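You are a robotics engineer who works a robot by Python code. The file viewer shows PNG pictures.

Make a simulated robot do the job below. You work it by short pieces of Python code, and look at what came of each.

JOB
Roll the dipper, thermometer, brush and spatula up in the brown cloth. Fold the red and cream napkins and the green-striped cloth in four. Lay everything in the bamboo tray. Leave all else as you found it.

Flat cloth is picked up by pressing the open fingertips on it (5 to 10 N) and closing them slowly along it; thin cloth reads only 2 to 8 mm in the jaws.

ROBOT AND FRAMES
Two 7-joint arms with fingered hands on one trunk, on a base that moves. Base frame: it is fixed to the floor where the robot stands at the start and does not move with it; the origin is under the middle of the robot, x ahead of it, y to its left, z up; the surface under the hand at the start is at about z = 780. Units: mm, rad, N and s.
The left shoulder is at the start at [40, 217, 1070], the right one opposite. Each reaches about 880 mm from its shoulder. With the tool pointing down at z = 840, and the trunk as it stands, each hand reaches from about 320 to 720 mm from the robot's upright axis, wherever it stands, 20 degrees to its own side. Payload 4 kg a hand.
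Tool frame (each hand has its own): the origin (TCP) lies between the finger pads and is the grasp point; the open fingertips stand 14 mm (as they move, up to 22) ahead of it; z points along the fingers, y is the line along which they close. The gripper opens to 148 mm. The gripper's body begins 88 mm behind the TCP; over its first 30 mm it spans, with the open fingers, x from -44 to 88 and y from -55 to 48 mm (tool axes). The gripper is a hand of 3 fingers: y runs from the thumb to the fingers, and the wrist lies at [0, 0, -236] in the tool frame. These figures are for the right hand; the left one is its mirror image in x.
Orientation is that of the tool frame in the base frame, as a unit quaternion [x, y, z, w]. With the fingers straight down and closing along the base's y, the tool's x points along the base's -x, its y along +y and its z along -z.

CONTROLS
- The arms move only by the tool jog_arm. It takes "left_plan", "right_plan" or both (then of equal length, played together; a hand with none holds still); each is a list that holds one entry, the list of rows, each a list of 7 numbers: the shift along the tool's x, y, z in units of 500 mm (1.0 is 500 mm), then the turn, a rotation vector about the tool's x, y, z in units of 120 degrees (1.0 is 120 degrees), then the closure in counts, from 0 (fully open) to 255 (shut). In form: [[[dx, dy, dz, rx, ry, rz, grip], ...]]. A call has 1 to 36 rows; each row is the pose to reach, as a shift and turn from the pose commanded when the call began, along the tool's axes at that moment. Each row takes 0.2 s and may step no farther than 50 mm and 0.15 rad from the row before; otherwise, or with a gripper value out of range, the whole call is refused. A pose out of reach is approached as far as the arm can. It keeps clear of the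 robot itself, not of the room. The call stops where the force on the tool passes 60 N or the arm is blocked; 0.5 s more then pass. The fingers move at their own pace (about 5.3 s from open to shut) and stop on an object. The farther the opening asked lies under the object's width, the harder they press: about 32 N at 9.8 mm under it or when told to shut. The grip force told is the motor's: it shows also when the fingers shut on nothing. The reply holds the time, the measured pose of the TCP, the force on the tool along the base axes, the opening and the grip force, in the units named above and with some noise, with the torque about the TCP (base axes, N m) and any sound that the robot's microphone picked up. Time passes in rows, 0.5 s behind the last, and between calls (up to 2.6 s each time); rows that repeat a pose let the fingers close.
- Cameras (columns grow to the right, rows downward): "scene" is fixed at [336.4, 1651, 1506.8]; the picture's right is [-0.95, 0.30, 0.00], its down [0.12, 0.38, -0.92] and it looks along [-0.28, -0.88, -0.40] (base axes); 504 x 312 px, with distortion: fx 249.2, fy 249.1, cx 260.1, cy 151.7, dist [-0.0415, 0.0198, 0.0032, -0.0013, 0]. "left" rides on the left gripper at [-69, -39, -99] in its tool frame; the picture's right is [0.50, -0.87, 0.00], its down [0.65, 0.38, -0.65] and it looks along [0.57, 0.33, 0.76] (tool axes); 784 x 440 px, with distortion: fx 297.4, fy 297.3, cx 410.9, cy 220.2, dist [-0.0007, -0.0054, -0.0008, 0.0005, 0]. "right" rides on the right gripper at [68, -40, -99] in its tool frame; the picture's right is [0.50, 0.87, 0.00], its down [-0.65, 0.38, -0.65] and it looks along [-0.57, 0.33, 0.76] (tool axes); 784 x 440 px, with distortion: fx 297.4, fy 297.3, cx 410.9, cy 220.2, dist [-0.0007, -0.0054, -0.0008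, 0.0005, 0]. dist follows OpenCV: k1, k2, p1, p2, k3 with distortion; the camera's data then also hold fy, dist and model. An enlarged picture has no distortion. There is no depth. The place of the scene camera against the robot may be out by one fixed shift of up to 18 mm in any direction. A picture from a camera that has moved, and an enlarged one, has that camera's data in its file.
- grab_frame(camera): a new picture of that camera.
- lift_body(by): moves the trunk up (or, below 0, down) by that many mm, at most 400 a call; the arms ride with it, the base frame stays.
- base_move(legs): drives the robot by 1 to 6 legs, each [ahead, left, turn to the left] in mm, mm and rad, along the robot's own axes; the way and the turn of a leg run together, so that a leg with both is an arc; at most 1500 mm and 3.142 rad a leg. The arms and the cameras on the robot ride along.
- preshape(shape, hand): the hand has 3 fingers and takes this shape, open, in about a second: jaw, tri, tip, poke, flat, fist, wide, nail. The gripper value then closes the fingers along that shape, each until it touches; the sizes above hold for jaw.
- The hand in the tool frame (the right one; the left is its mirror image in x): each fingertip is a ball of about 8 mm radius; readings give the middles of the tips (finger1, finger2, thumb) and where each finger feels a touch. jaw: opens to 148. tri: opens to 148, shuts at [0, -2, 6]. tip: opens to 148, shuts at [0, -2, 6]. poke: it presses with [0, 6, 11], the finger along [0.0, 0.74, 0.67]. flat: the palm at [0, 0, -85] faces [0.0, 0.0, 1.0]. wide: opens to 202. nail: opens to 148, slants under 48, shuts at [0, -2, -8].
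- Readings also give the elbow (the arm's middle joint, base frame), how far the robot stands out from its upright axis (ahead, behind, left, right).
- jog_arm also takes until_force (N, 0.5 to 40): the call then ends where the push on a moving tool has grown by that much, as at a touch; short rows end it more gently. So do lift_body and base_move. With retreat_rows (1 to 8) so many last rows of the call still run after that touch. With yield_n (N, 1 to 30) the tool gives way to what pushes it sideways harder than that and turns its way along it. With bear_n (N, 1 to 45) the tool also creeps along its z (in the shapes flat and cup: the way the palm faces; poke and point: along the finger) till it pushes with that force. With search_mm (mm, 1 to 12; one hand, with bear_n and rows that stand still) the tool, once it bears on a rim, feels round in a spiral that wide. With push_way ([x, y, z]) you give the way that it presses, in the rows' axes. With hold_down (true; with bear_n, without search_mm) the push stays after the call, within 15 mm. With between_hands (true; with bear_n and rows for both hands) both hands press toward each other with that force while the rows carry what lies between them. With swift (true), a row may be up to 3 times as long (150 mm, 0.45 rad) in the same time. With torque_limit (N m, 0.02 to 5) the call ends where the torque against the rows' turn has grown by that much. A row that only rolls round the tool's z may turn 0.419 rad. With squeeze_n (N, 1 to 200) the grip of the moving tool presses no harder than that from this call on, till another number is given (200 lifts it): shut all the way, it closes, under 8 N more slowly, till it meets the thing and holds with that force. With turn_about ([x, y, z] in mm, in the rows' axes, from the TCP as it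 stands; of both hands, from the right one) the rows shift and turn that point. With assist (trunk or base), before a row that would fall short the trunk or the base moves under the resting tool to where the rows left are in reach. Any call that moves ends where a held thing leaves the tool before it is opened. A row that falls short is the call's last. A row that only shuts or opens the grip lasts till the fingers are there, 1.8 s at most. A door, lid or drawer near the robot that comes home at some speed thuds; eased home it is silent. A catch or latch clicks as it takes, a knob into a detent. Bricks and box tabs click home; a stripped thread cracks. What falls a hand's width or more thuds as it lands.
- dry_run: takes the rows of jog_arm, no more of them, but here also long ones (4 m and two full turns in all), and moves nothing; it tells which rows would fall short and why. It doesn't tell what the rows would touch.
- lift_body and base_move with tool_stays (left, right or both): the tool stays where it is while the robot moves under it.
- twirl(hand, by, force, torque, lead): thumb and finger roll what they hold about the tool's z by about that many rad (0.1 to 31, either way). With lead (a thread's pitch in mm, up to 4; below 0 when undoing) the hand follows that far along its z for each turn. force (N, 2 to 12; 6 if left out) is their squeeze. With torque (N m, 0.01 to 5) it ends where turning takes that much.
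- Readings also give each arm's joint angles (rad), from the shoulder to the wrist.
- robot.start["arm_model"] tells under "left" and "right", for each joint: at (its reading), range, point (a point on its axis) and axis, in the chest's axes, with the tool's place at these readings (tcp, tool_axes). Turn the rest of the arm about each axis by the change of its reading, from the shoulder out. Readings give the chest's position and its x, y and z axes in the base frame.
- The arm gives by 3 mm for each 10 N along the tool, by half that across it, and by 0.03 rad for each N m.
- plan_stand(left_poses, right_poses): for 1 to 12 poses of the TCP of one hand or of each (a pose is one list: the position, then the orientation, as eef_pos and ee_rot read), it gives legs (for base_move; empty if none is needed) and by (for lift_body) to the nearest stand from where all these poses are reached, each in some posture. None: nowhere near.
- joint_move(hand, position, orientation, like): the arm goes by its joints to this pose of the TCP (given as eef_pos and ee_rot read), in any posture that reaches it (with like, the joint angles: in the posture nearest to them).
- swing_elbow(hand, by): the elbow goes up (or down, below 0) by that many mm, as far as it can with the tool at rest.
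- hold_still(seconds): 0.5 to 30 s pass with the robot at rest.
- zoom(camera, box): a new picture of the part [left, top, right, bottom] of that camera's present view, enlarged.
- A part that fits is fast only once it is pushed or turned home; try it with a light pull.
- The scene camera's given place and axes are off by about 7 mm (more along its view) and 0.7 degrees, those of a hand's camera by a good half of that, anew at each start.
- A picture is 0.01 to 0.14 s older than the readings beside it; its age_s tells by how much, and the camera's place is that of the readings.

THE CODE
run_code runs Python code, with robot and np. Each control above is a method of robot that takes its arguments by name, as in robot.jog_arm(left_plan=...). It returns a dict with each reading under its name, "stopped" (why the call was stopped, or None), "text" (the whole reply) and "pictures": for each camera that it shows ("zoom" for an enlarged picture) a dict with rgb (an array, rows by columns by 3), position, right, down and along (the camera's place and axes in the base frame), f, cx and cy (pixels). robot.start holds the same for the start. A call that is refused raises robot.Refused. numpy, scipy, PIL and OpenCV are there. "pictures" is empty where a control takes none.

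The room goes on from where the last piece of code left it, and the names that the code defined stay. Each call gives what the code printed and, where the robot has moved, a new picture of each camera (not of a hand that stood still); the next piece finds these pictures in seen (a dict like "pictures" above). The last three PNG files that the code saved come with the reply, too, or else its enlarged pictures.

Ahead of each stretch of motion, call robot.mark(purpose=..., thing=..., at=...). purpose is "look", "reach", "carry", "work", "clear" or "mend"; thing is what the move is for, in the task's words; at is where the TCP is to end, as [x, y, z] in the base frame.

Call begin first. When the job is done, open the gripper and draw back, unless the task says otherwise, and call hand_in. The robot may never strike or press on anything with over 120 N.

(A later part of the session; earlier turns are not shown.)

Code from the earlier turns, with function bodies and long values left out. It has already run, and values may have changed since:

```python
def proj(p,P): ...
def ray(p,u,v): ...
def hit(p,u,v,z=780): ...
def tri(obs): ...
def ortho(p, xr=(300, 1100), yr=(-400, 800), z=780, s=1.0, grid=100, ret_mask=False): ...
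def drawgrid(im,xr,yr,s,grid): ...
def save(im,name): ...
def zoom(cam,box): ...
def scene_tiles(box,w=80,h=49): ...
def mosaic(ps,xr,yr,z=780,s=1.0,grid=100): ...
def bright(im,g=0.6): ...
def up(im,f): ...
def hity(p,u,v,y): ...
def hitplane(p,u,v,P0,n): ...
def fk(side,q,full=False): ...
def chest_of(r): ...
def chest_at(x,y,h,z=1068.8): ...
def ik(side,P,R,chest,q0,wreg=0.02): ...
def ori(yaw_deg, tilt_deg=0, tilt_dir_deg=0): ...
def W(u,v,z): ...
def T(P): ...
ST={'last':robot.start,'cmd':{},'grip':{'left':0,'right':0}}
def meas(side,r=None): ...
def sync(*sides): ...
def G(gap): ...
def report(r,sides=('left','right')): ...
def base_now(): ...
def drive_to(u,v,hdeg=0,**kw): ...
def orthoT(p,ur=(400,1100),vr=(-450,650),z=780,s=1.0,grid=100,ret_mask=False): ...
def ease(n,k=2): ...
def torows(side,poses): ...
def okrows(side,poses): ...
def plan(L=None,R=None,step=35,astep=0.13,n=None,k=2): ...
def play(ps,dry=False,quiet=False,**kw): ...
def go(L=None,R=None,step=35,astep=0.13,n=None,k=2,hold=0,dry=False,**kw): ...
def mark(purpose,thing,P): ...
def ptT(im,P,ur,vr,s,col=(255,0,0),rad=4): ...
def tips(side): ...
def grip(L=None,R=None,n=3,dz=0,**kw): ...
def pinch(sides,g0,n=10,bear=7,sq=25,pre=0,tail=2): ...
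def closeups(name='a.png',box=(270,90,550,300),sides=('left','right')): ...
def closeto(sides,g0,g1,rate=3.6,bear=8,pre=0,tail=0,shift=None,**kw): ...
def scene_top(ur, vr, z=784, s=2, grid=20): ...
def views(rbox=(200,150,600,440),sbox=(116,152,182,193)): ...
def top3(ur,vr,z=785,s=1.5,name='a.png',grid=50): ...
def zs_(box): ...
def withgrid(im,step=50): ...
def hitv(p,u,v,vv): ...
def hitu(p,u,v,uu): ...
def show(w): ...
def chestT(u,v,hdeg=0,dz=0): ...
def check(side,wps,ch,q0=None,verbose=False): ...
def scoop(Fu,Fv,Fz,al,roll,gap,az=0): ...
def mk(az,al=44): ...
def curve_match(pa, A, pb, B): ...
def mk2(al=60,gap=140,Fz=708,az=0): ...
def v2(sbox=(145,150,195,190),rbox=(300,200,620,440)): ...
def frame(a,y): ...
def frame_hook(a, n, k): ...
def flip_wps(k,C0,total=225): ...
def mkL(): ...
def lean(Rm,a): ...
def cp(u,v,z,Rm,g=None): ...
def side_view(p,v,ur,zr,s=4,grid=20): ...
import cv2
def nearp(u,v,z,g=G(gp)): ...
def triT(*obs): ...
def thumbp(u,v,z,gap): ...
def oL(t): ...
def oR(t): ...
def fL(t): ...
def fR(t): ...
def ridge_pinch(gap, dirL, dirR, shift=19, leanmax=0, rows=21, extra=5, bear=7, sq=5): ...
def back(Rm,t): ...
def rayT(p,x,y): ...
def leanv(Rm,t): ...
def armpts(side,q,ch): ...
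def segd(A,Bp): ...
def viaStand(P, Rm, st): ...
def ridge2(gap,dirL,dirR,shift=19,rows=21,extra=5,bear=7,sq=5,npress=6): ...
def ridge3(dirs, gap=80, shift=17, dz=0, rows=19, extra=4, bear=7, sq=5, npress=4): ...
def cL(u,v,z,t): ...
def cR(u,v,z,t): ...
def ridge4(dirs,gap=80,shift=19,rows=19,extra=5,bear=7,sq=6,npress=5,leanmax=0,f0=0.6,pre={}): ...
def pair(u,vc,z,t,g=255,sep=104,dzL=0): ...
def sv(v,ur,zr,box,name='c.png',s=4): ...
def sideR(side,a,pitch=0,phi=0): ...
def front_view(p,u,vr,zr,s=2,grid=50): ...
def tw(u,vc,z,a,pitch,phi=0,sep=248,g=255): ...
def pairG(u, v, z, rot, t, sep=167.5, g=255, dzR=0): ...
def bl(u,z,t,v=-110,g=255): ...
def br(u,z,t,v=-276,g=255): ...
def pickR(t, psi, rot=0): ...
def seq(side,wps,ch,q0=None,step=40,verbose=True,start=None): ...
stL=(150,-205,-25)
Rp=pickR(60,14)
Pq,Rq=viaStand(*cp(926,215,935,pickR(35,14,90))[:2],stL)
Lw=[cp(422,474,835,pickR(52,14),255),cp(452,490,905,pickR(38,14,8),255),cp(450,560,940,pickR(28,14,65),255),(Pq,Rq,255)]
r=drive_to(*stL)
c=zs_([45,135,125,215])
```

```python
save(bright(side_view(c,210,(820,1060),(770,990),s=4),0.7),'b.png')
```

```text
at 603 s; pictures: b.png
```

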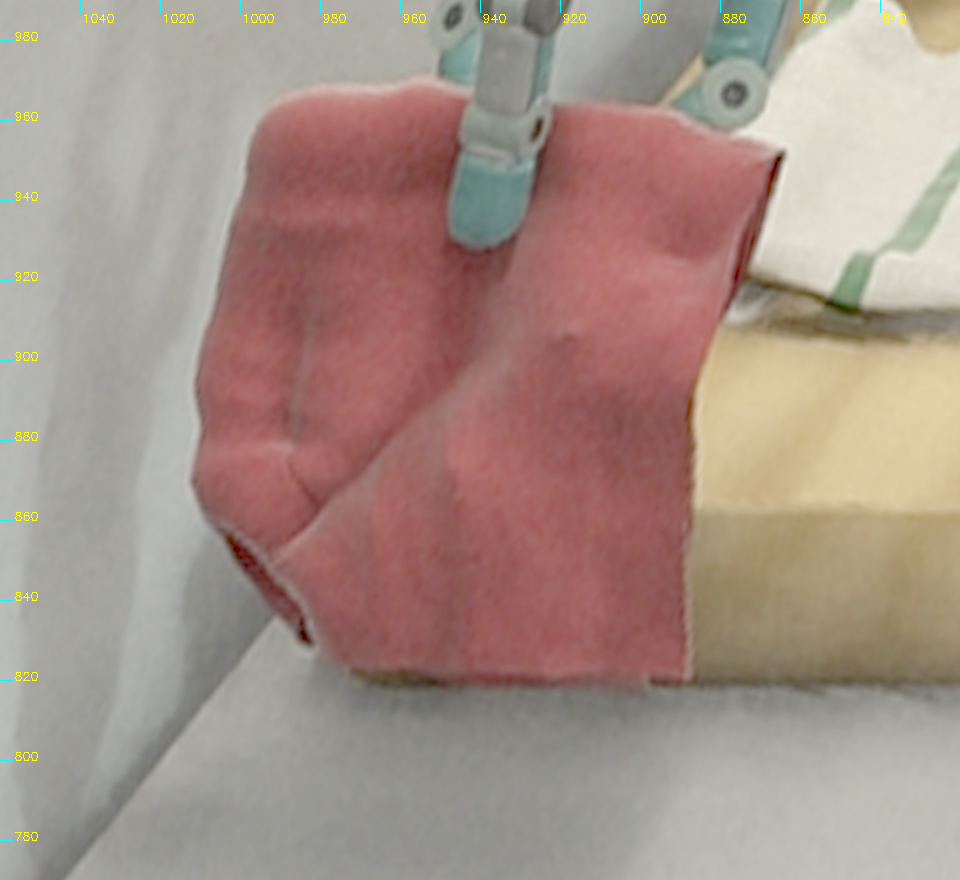

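```python
def lay(u,v,z,t,roll=0,rot=90,g=255,psi=14): return cp(u,v,z,back(pickR(t,psi,rot),roll),g)
Lw=[lay(924,185,903,35,0),lay(920,130,892,36,1),lay(919,60,878,38,3),lay(919,-10,868,38,5),lay(919,-60,872,38,6)]
r=go(L=Lw,dry=True,step=20)
if 'every row is in reach' in r['text']:
    mark('carry','red napkin',W(917,-193,843))
    r=go(L=Lw,step=20)
    c=zs_([65,138,120,185]); save(bright(cv2.resize(c['rgb'],None,fx=2.5,fy=2.5,interpolation=cv2.INTER_CUBIC),0.7),'c.png')
```

```text
DRY 17 every row is in reach
left fingertips at the last pose, as now bent (base frame): [[914.0, 1.0, 869.0], [925.0, 0.0, 872.0], [919.0, 13.0, 879.0]]
t 606.8 stopped: None
  left uvz [916.1 -64.8 876.5] zdir [ 0.32  0.59 -0.74] yaw 274.4 F [0.1, -2.1, 0.4] gap 6.2 gf 11.9 q [ 1.84  0.57 -2.11  1.09 -2.53  2.01  1.78]
   left joints allow a turn about the tool's z of: [4.887, -1.396]
at 607 s; pictures: scene, left, c.png
```

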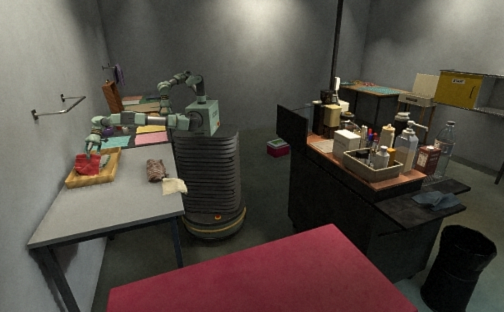

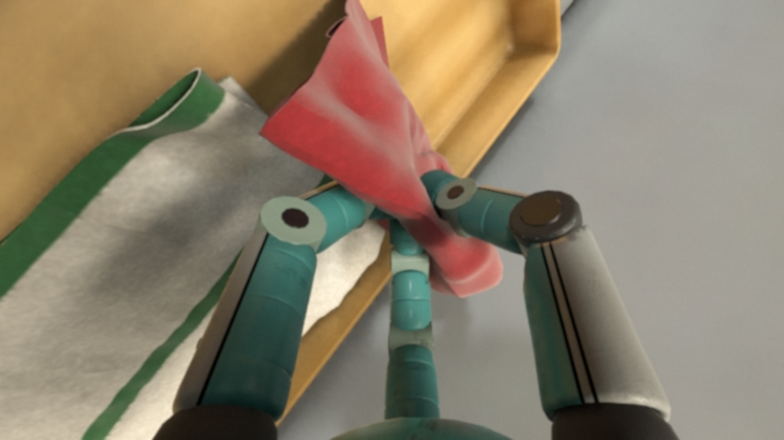

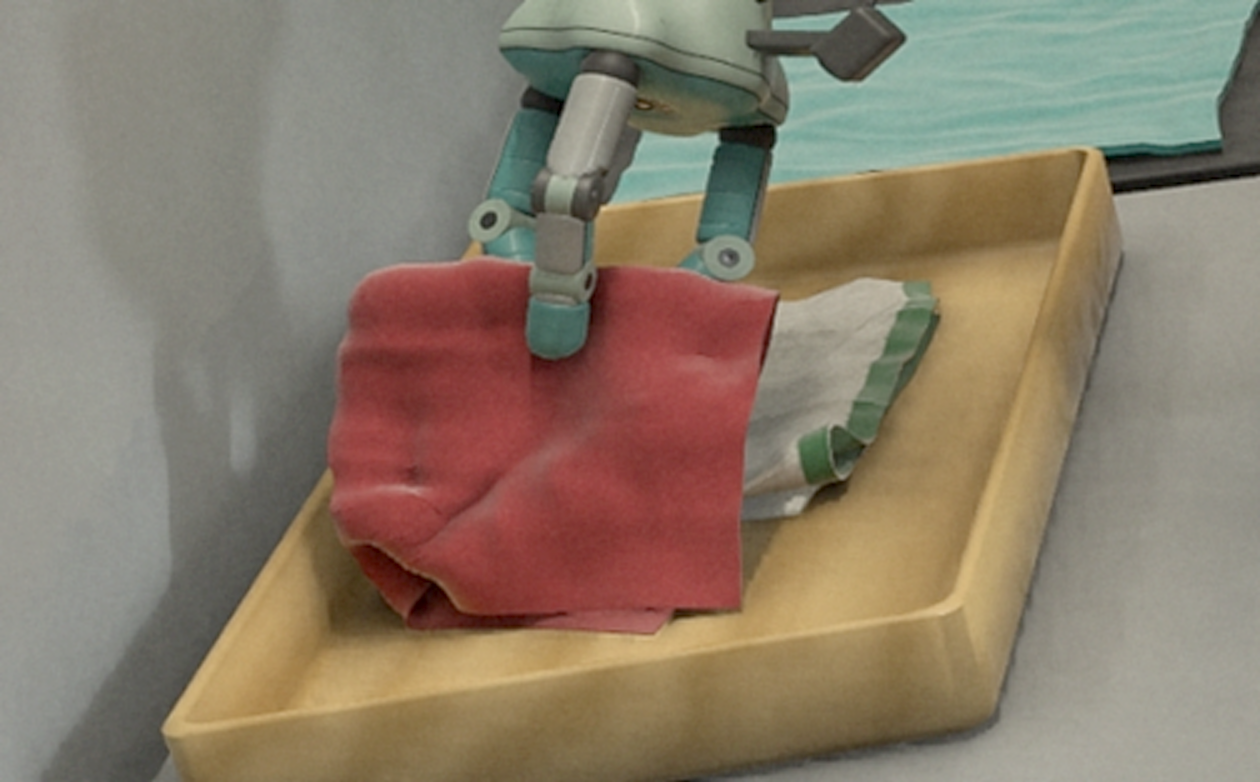

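```python
a=zoom('left',[270,0,450,120]); save(bright(cv2.resize(a['rgb'],None,fx=1.5,fy=1.5),0.7),'b.png')
```

```text
at 607 s; pictures: b.png
```

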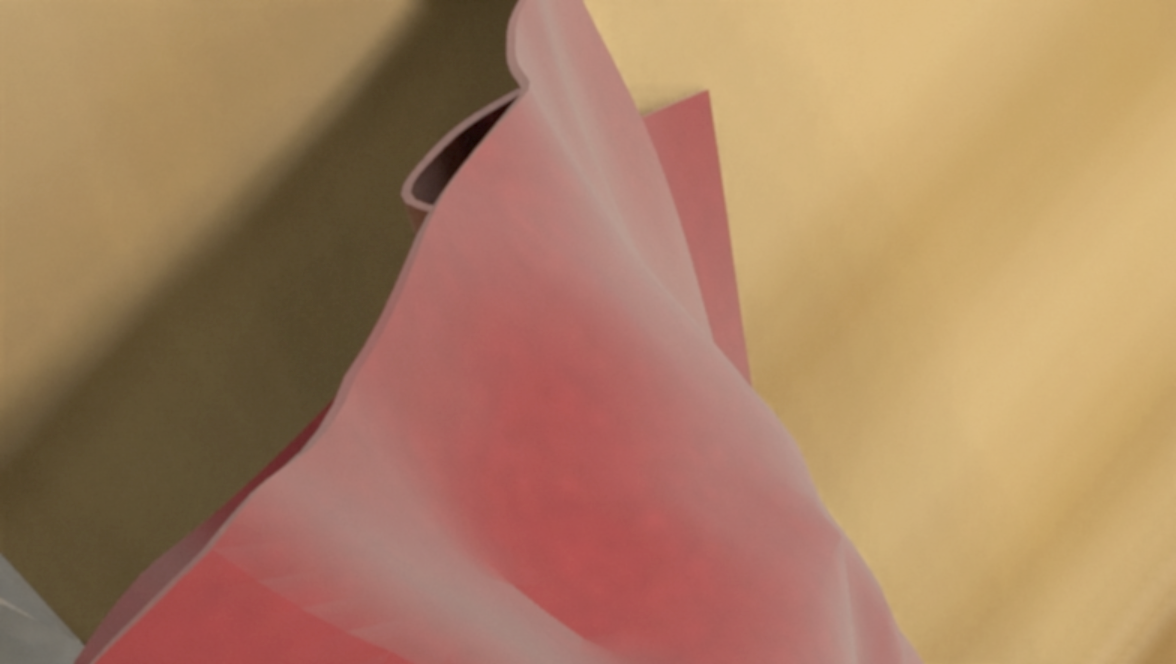

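```python
Lw=[lay(919,-66,906,40,6),lay(918,-112,904,40,8),lay(917,-150,887,38,9),lay(916,-180,862,37,10),lay(916,-196,838,36,11)]
r=go(L=Lw,dry=True,step=15)
if 'every row is in reach' in r['text']:
    r=go(L=Lw,step=15)
    c=zs_([70,138,120,180]); save(bright(cv2.resize(c['rgb'],None,fx=2.5,fy=2.5,interpolation=cv2.INTER_CUBIC),0.7),'c.png')
```

```text
DRY 15 every row is in reach
left fingertips at the last pose, as now bent (base frame): [[921.0, -135.0, 835.0], [931.0, -136.0, 839.0], [925.0, -123.0, 845.0]]
t 611.0 stopped: None
  left uvz [ 912.5 -200.1  842.2] zdir [ 0.39  0.57 -0.72] yaw 277.9 F [0.7, -2.5, 0.7] gap 6.2 gf 11.6 q [ 1.7   0.26 -2.05  0.82 -2.53  1.99  1.89]
   left joints allow a turn about the tool's z of: [5.061, -1.222]
at 611 s; pictures: scene, left, c.png
```

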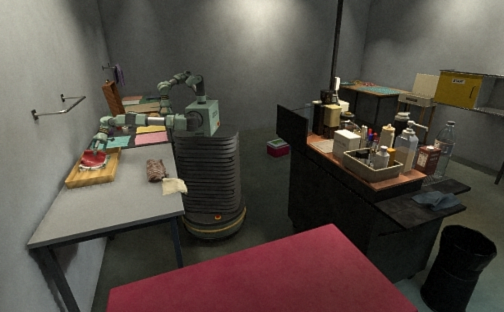

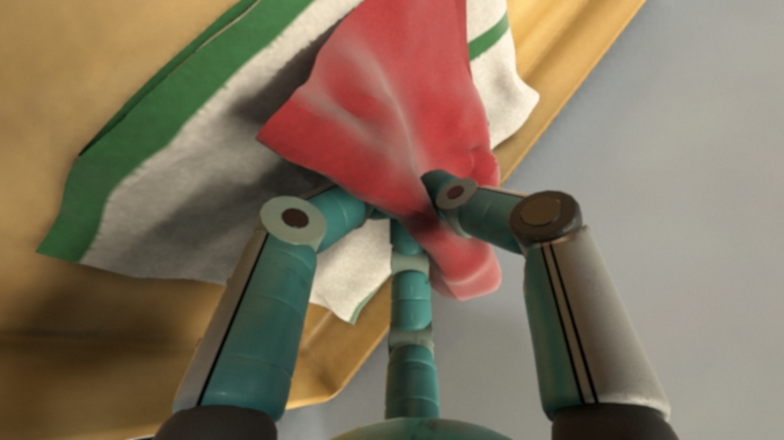

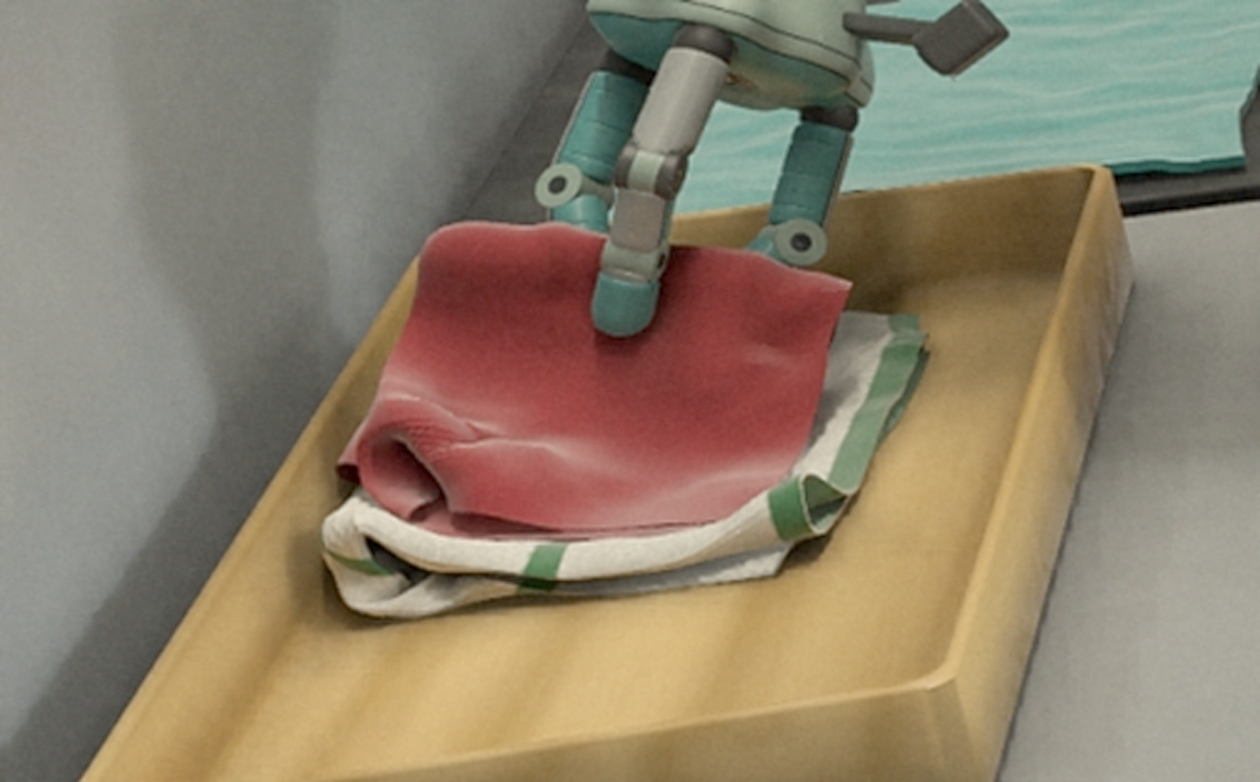

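```python
r=go(L=[lay(916,-204,826,35,11)],step=10,quiet=True)
mark('clear','red napkin',W(900,-245,900))
Lw=[lay(916,-205,827,35,11,g=G(26)),lay(915,-208,830,34,11,g=G(44)),lay(912,-238,842,29,13,g=G(50)),lay(900,-245,900,27,13,g=G(56))]
r=go(L=Lw,dry=True,step=16)
if 'every row is in reach' in r['text']:
    r=go(L=Lw,step=16)
    c=zs_([70,138,120,180]); save(bright(cv2.resize(c['rgb'],None,fx=2.5,fy=2.5,interpolation=cv2.INTER_CUBIC),0.7),'c.png')
```

```text
DRY 15 every row is in reach
left fingertips at the last pose, as now bent (base frame): [[909.0, -185.0, 897.0], [919.0, -186.0, 902.0], [912.0, -172.0, 905.0]]
t 616.5 stopped: None
  left uvz [ 896.6 -248.1  904.5] zdir [ 0.43  0.44 -0.79] yaw 276.4 F [0.3, -2.1, -0.1] gap 54.3 gf 0.1 q [ 1.82  0.27 -1.97  0.93 -2.49  2.02  1.95]
   left joints allow a turn about the tool's z of: [5.061, -1.222]
at 617 s; pictures: scene, left, c.png
```

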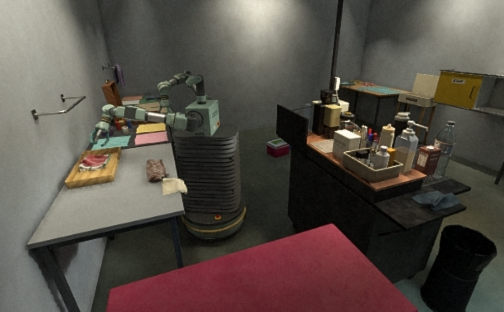

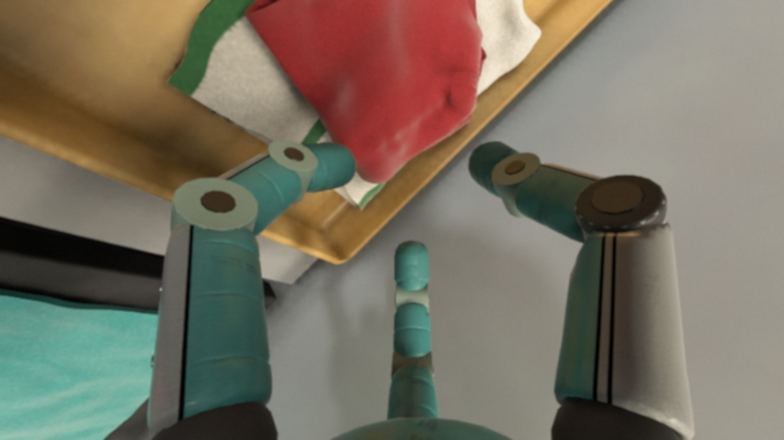

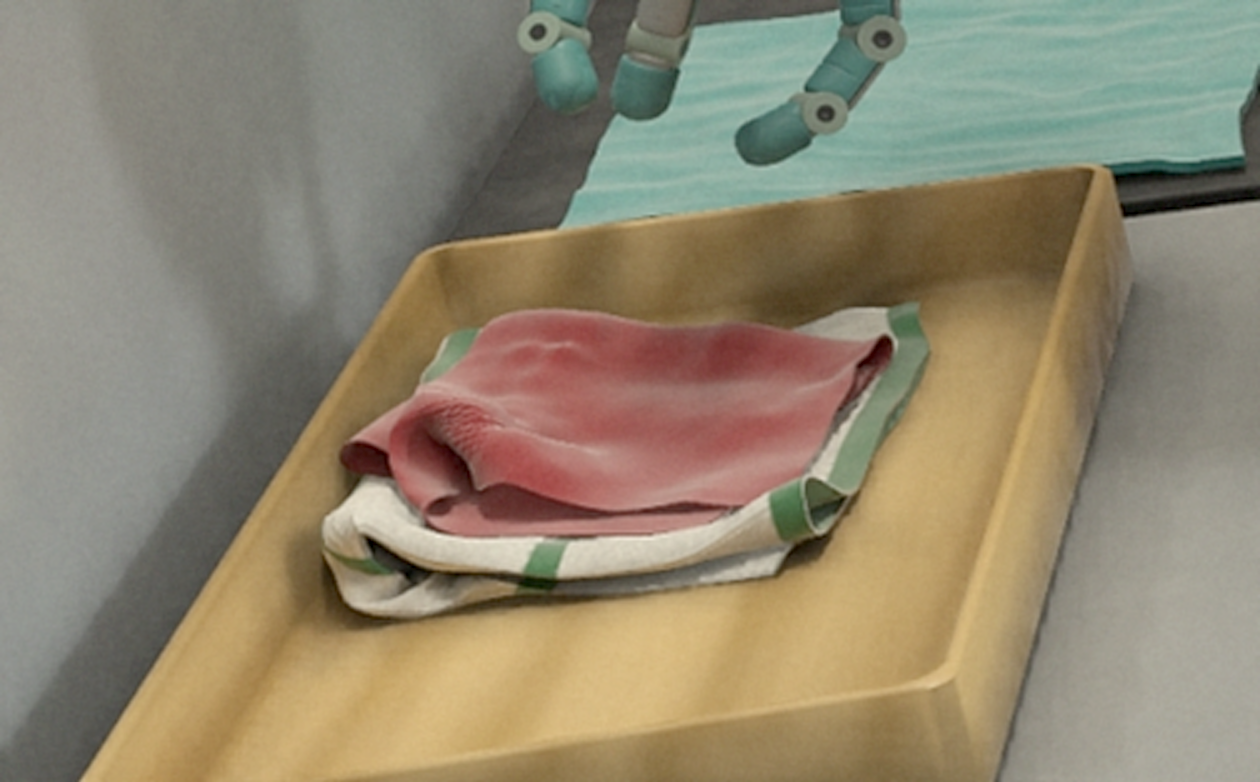

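```python
mark('reach','cream napkin',W(400,318,768))
r=drive_to(148,-205,20)
Rp=pickR(65,14)
Lw=[cp(540,310,915,pickR(38,14,65),G(70)),cp(400,325,885,pickR(52,14,15),G(88)),cp(332,324,815,Rp,G(96))]
a1=seq('left',Lw+[cp(340,320,770,Rp),cp(405,317,763,Rp),cp(420,317,830,pickR(55,14))],chest_of(ST['last'])); print(a1)
r=go(L=Lw,dry=True)
if 'every row is in reach' in r['text']:
    r=go(L=Lw)
    c=zs_([150,170,205,210]); save(bright(side_view(c,387,(340,540),(730,860),s=5),0.7),'b.png')
    a=zoom('left',[250,0,560,250]); save(bright(a['rgb'],0.8),'a.png')
```

```text
base uv [ 148.2 -203.5] head 18.87
t 619.1 stopped: None
  left uvz [704.4 297.4 904.5] zdir [-0.    0.62 -0.79] yaw 321.4 F [2.4, -1.2, 0.2] gap 54.3 gf 0.0 q [ 1.82  0.27 -1.97  0.93 -2.49  2.02  1.95]
  right uvz [ 563.  -242.7  958.9] zdir [ 0. -0. -1.] yaw 223.1 F [0.0, -1.1, -0.4] gap 69.7 gf 0.0 q [ 2.42  0.65 -2.09  2.13 -1.44  1.56  0.34]
   [704. 297. 904.] [ 1.81  0.25 -1.97  0.89 -2.49  2.01  1.94] 0.0 0.0 elbow [ 429.  190. 1108.]
   [671. 298. 912.] [ 1.89  0.44 -1.98  1.31 -2.52  1.97  1.92] 0.0 0.0 elbow [ 385.  244. 1131.]
   [636. 300. 917.] [ 1.96  0.6  -2.    1.62 -2.55  1.9   1.85] 0.0 0.0 elbow [ 339.  283. 1144.]
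   [599. 303. 919.] [ 2.02  0.75 -2.03  1.86 -2.57  1.82  1.72] 0.0 0.0 elbow [ 290.  316. 1148.]
   [562. 305. 920.] [ 2.09  0.92 -2.05  2.05 -2.56  1.71  1.54] 0.0 0.0 elbow [ 234.  343. 1143.]
   [523. 309. 919.] [ 2.15  1.11 -2.08  2.21 -2.56  1.58  1.32] 0.0 0.0 elbow [ 167.  365. 1124.]
   [484. 315. 914.] [ 2.19  1.38 -2.09  2.33 -2.54  1.38  1.05] 0.0 0.0 elbow [  82.  376. 1077.]
   [442. 322. 904.] [ 2.21  1.67 -2.07  2.35 -2.34  1.16  0.62] 0.0 0.0 elbow [  -1.  360. 1018.]
   [398. 325. 890.] [ 2.18  1.9  -2.02  2.29 -1.96  1.02  0.  ] 0.0 0.0 elbow [-63. 327. 971.]
   [339. 325. 846.] [ 2.22  2.19 -2.11  2.17 -1.55  0.98 -0.76] 0.0 0.0 elbow [-119.  264.  908.]
   [333. 322. 776.] [ 2.34  2.29 -2.35  2.02 -1.43  0.99 -1.18] 0.0 0.0 elbow [-116.  239.  862.]
   [399. 318. 765.] [ 2.72  2.36 -2.54  1.99 -1.76  1.15 -1.02] 0.0 0.0 elbow [-47. 244. 800.]
   [415. 318. 833.] [ 2.87  2.17 -2.52  2.08 -1.95  1.4  -0.7 ] 0.0 0.0 elbow [-12. 299. 843.]
(np.float64(0.0), np.float64(0.03))
DRY 22 every row is in reach
left fingertips at the last pose, as now bent (base frame): [[305.0, 377.0, 795.0], [296.0, 316.0, 801.0], [324.0, 348.0, 847.0]]
t 624.7 stopped: None
  left uvz [326.3 326.  816.8] zdir [ 0.88 -0.24 -0.41] yaw 180.4 F [-1.2, 2.1, -0.9] gap 93.8 gf 0.1 q [ 2.25  2.25 -2.2   2.08 -1.38  1.   -1.1 ]
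   left joints allow a turn about the tool's z of: [1.92, -6.283]
at 625 s; pictures: scene, right, left, b.png, a.png
```

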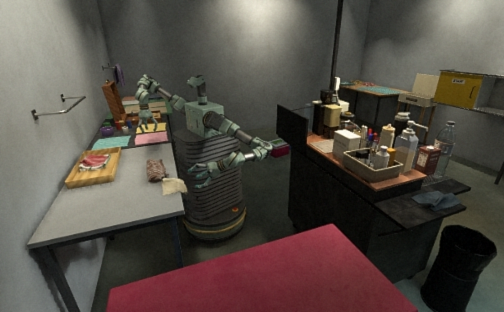

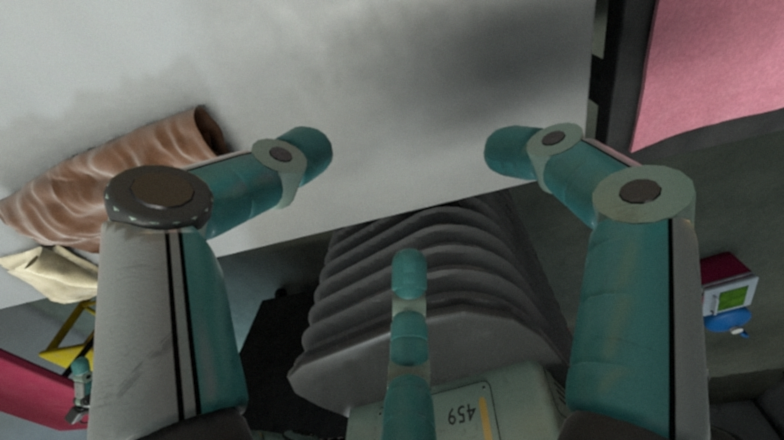

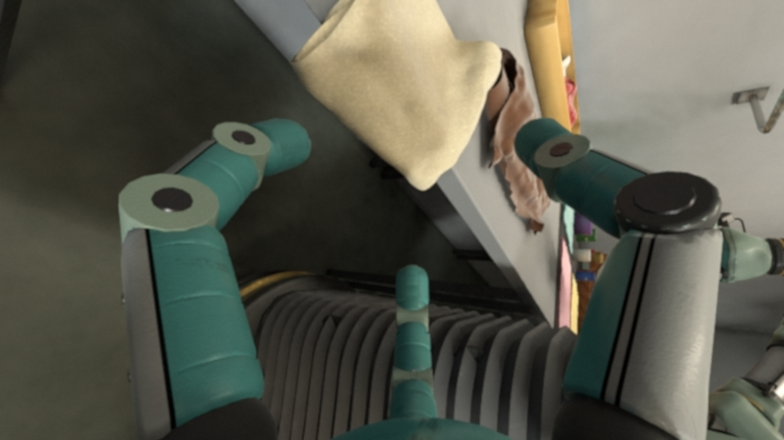

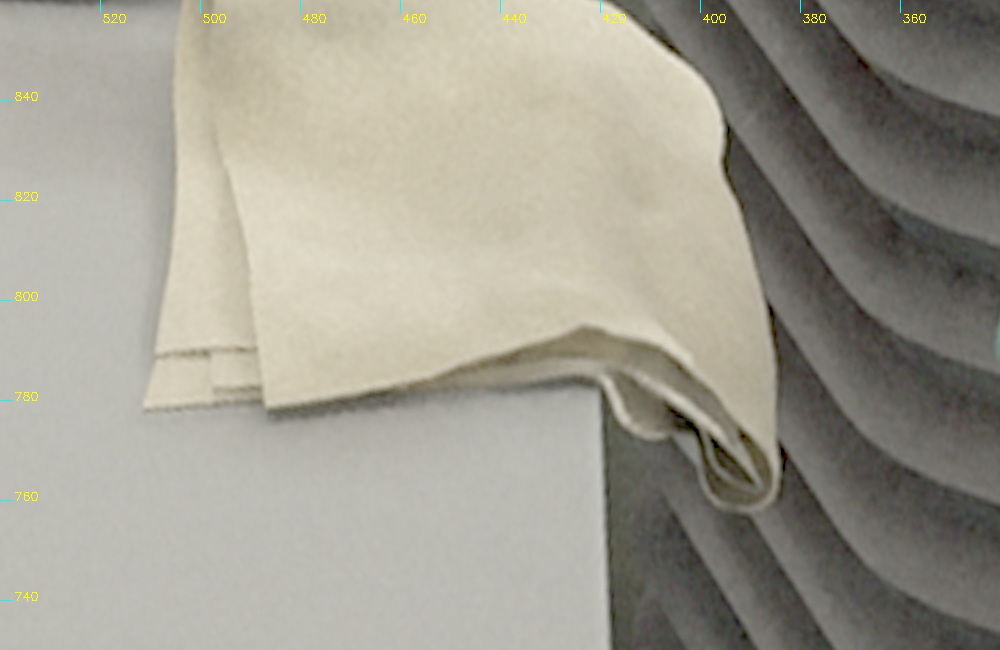

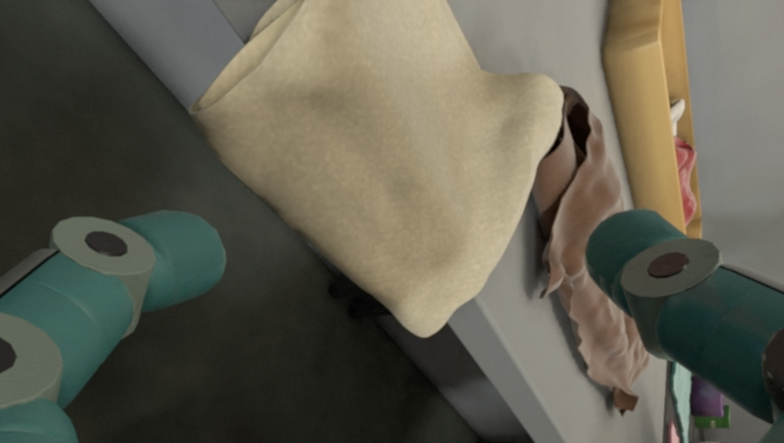

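```python
Rp=pickR(62,14)
Lw=[cp(338,321,774,Rp,G(96)),cp(372,319,762,Rp,G(96)),cp(406,318,761,Rp,G(95))]
r=go(L=Lw,dry=True,step=18)
if 'every row is in reach' in r['text']:
    r=go(L=Lw,step=18)
    print([T(t).round(0) for t in tips('left')])
    c=zs_([150,170,205,210]); save(bright(side_view(c,387,(340,540),(730,860),s=5),0.7),'b.png')
```

```text
DRY 9 every row is in reach
left fingertips at the last pose, as now bent (base frame): [[377.0, 392.0, 731.0], [363.0, 298.0, 742.0], [408.0, 348.0, 809.0]]
t 627.1 stopped: None
  left uvz [401.1 320.3 763.4] zdir [ 0.86 -0.24 -0.45] yaw 180.2 F [-1.9, 2.6, -1.6] gap 93.8 gf 0.0 q [ 2.7   2.31 -2.55  2.   -1.78  1.13 -0.95]
   left joints allow a turn about the tool's z of: [1.92, -4.014]
[array([404., 365., 732.]), array([384., 272., 742.]), array([432., 319., 809.])]
at 627 s; pictures: scene, left, b.png
```

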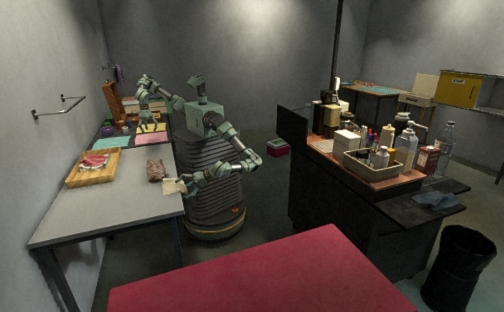

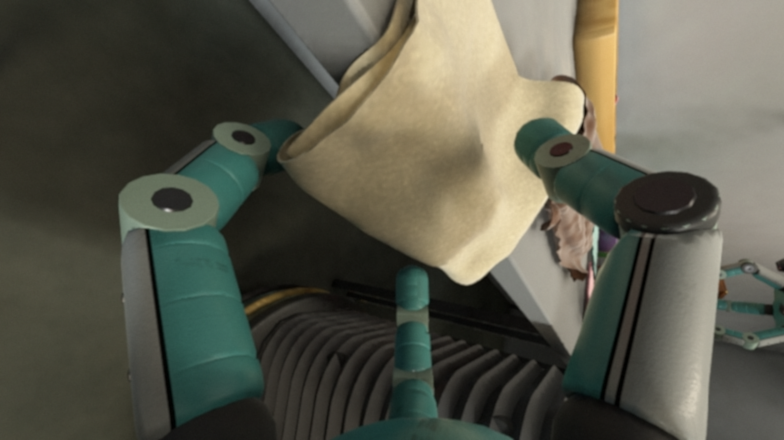

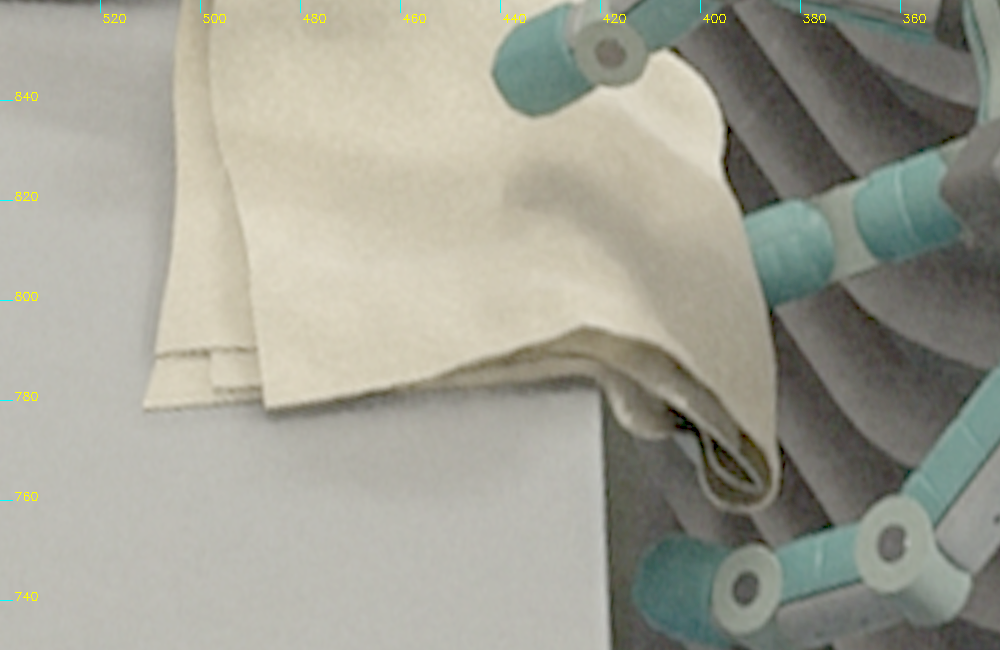

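```python
r=go(L=[cp(408,318,767,Rp,G(60)),cp(408,318,776,Rp,G(35)),cp(408,318,786,Rp,G(12)),cp(409,318,789,Rp,255)],hold=2,squeeze_n=12)
print([T(t).round(0) for t in tips('left')])
c=zs_([150,170,205,210]); save(bright(side_view(c,387,(340,540),(730,860),s=5),0.7),'b.png')
```

```text
t 632.3 stopped: None
  left uvz [404.2 320.  791.1] zdir [ 0.86 -0.24 -0.45] yaw 180.2 F [-1.4, 2.5, -1.4] gap 0.0 gf 12.4 q [ 2.7   2.26 -2.51  2.05 -1.78  1.14 -0.87]
   left_mean force: [-1.24, 2.37, -1.5] | right_mean force: [-0.18, -0.87, -0.3] | left joints allow a turn about the tool's z of: [2.094, -4.014]
[array([410., 325., 782.]), array([407., 312., 783.]), array([415., 318., 796.])]
at 632 s; pictures: scene, left, b.png
```

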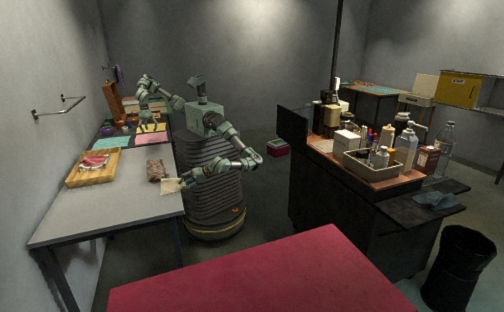

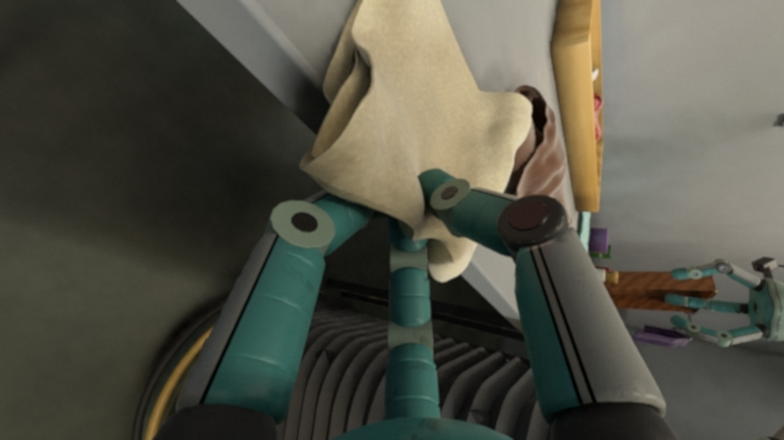

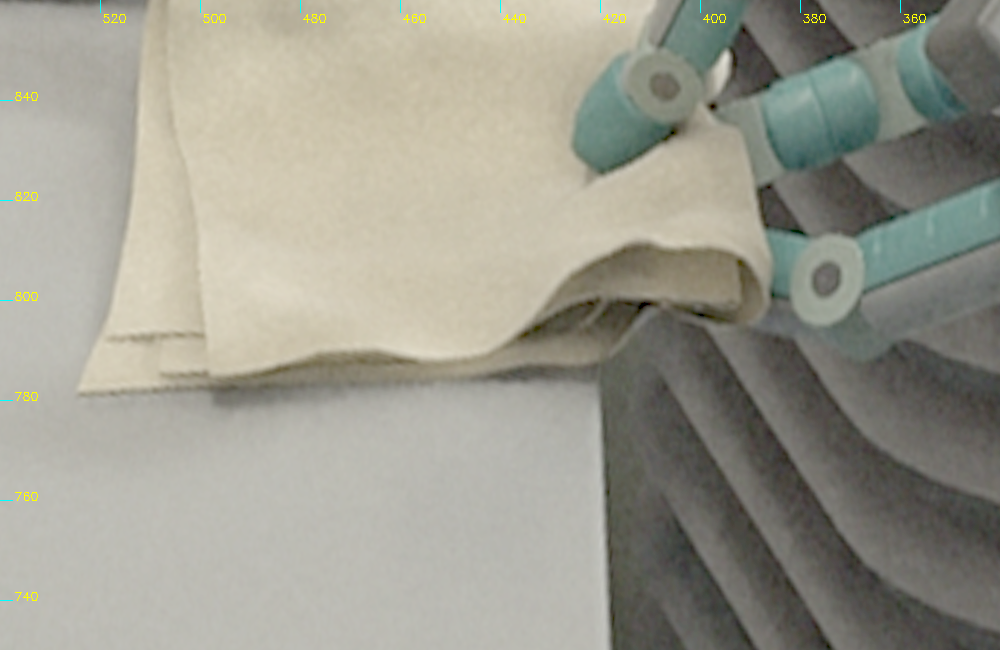

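```python
Lw=[cp(420,320,835,pickR(53,14),255),cp(445,330,900,pickR(40,14,8),255)]
r=go(L=Lw,dry=True,step=16)
if 'every row is in reach' in r['text']:
    mark('carry','cream napkin',W(926,212,940))
    r=go(L=Lw,step=16)
    c=zs_([145,150,205,205]); save(bright(cv2.resize(c['rgb'],None,fx=2.5,fy=2.5,interpolation=cv2.INTER_CUBIC),0.7),'c.png')
```

```text
DRY 10 every row is in reach
left fingertips at the last pose, as now bent (base frame): [[417.0, 366.0, 894.0], [417.0, 354.0, 896.0], [428.0, 363.0, 904.0]]
t 634.9 stopped: None
  left uvz [441.3 331.4 904.1] zdir [ 0.65 -0.15 -0.74] yaw 188.0 F [-1.3, 1.3, -0.9] gap 0.0 gf 12.0 q [ 2.36  1.62 -2.15  2.05 -1.76  1.22 -0.19]
   left joints allow a turn about the tool's z of: [2.793, -3.142]
at 635 s; pictures: scene, left, c.png
```

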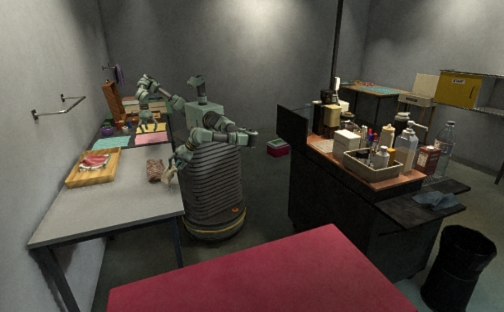

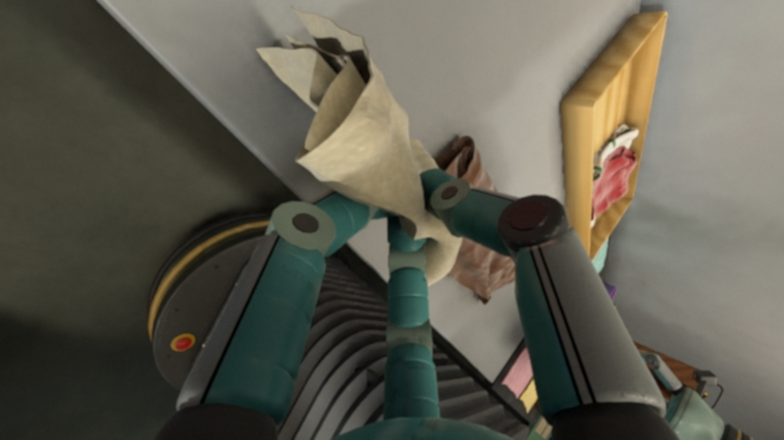

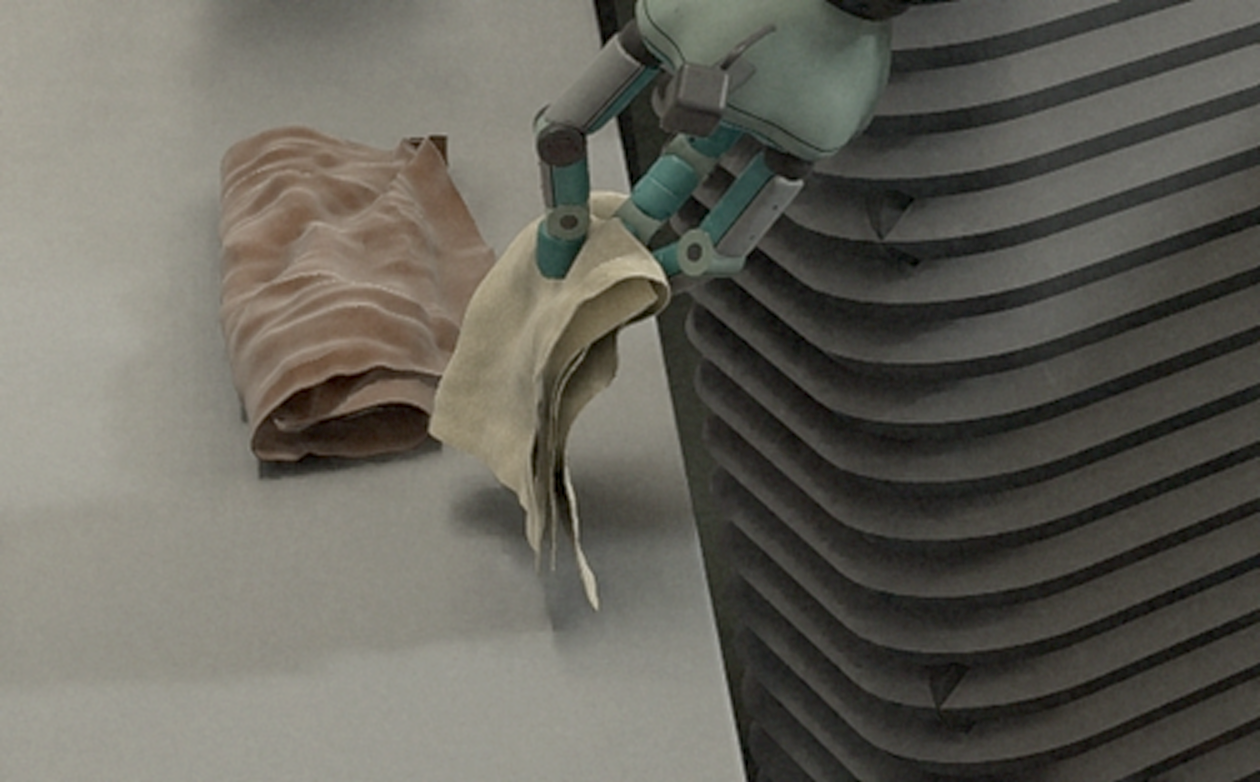

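```python
Pq,Rq=viaStand(*cp(918,230,935,pickR(35,14,90))[:2],stL)
Lw=[cp(450,420,930,pickR(33,14,45),255),cp(440,540,938,pickR(31,14,92),255),(Pq,Rq,255)]
r=go(L=Lw,dry=True,step=24,astep=0.12)
if 'every row is in reach' in r['text']:
    r=go(L=Lw,step=24,astep=0.12)
    r=drive_to(*stL)
    c=zs_([45,135,125,215]); save(bright(side_view(c,225,(820,1060),(770,990),s=4),0.7),'b.png')
```

```text
DRY 21 every row is in reach
left fingertips at the last pose, as now bent (base frame): [[352.0, 664.0, 929.0], [361.0, 670.0, 931.0], [347.0, 676.0, 939.0]]
t 640.0 stopped: None
  left uvz [401.6 639.5 938.3] zdir [-0.21  0.57 -0.8 ] yaw 314.1 F [2.0, -1.4, 0.4] gap 0.0 gf 11.9 q [ 2.06  1.   -2.17  0.98 -2.49  1.83  1.27]
   left joints allow a turn about the tool's z of: [4.363, -1.92]
base uv [ 151.2 -202.8] head -23.7
t 642.5 stopped: None
  left uvz [908.7 242.2 938.5] zdir [ 0.23  0.56 -0.8 ] yaw 271.4 F [0.9, -2.1, 0.3] gap 0.0 gf 12.2 q [ 2.06  1.01 -2.17  0.98 -2.49  1.83  1.27]
  right uvz [ 427.  -513.   959.5] zdir [-0.   -0.01 -1.  ] yaw 180.4 F [-0.7, -0.9, -1.2] gap 69.7 gf 0.0 q [ 2.42  0.65 -2.09  2.12 -1.45  1.56  0.34]
at 643 s; pictures: scene, right, left, b.png
```

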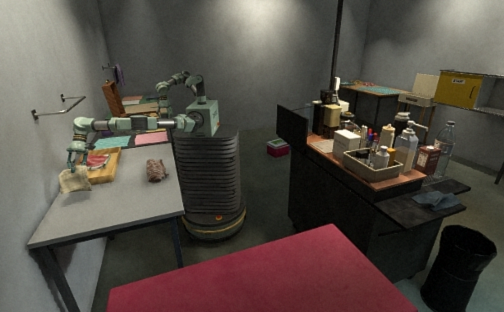

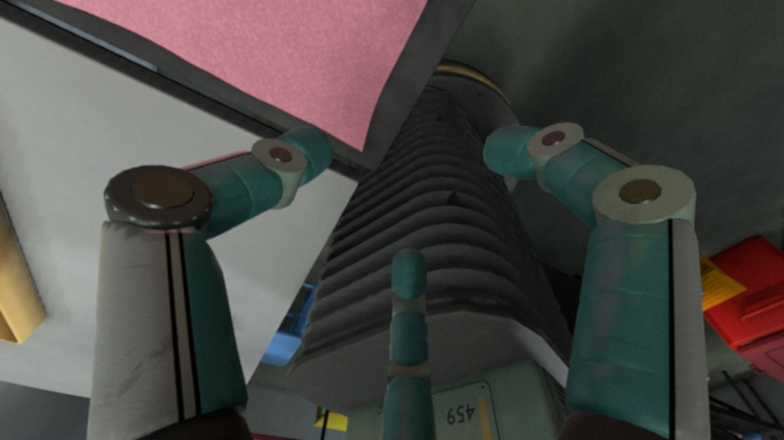

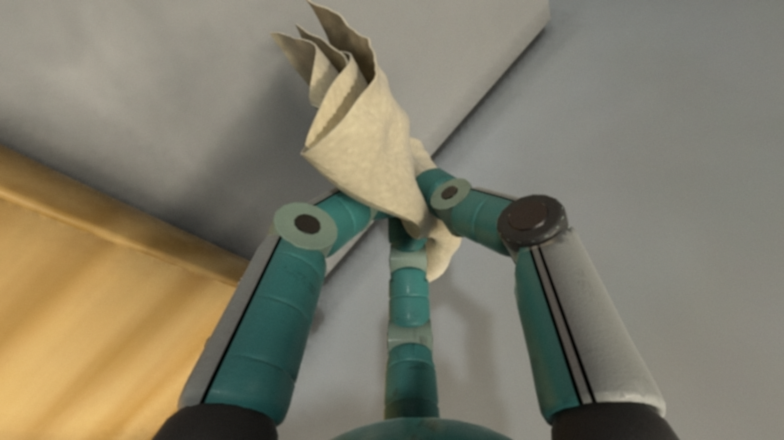

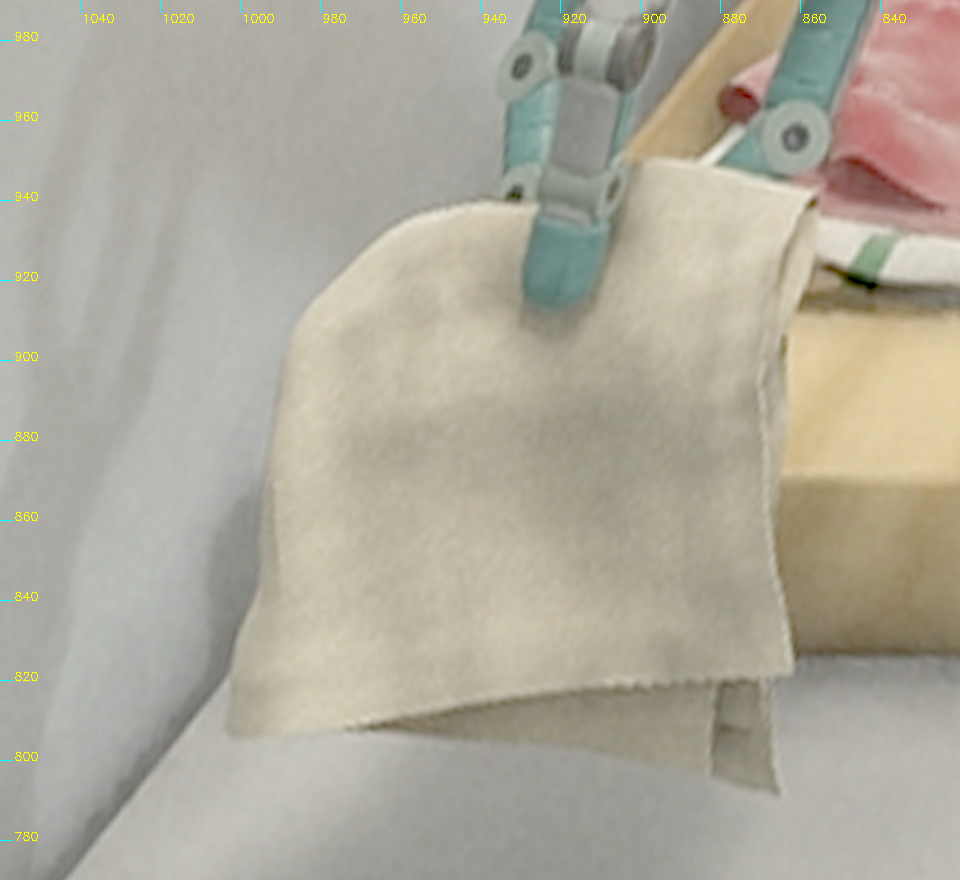

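```python
Lw=[lay(910,195,905,36,0),lay(910,138,878,38,1),lay(910,90,853,40,2),lay(910,40,836,40,3),lay(910,-16,822,38,4)]
r=go(L=Lw,dry=True,step=18)
if 'every row is in reach' in r['text']:
    mark('carry','cream napkin',Lw[-1][0])
    r=go(L=Lw,step=18)
    c=zs_([62,142,122,190]); save(bright(cv2.resize(c['rgb'],None,fx=2.5,fy=2.5,interpolation=cv2.INTER_CUBIC),0.7),'c.png')
```

```text
DRY 18 every row is in reach
left fingertips at the last pose, as now bent (base frame): [[905.0, 45.0, 817.0], [914.0, 44.0, 819.0], [908.0, 56.0, 827.0]]
t 647.4 stopped: None
  left uvz [908.1 -20.8 826.4] zdir [ 0.29  0.6  -0.74] yaw 273.2 F [0.6, -1.7, 0.5] gap 0.0 gf 11.7 q [ 1.75  0.61 -2.08  1.13 -2.55  1.95  1.82]
   left joints allow a turn about the tool's z of: [4.887, -1.222]
at 647 s; pictures: scene, left, c.png
```

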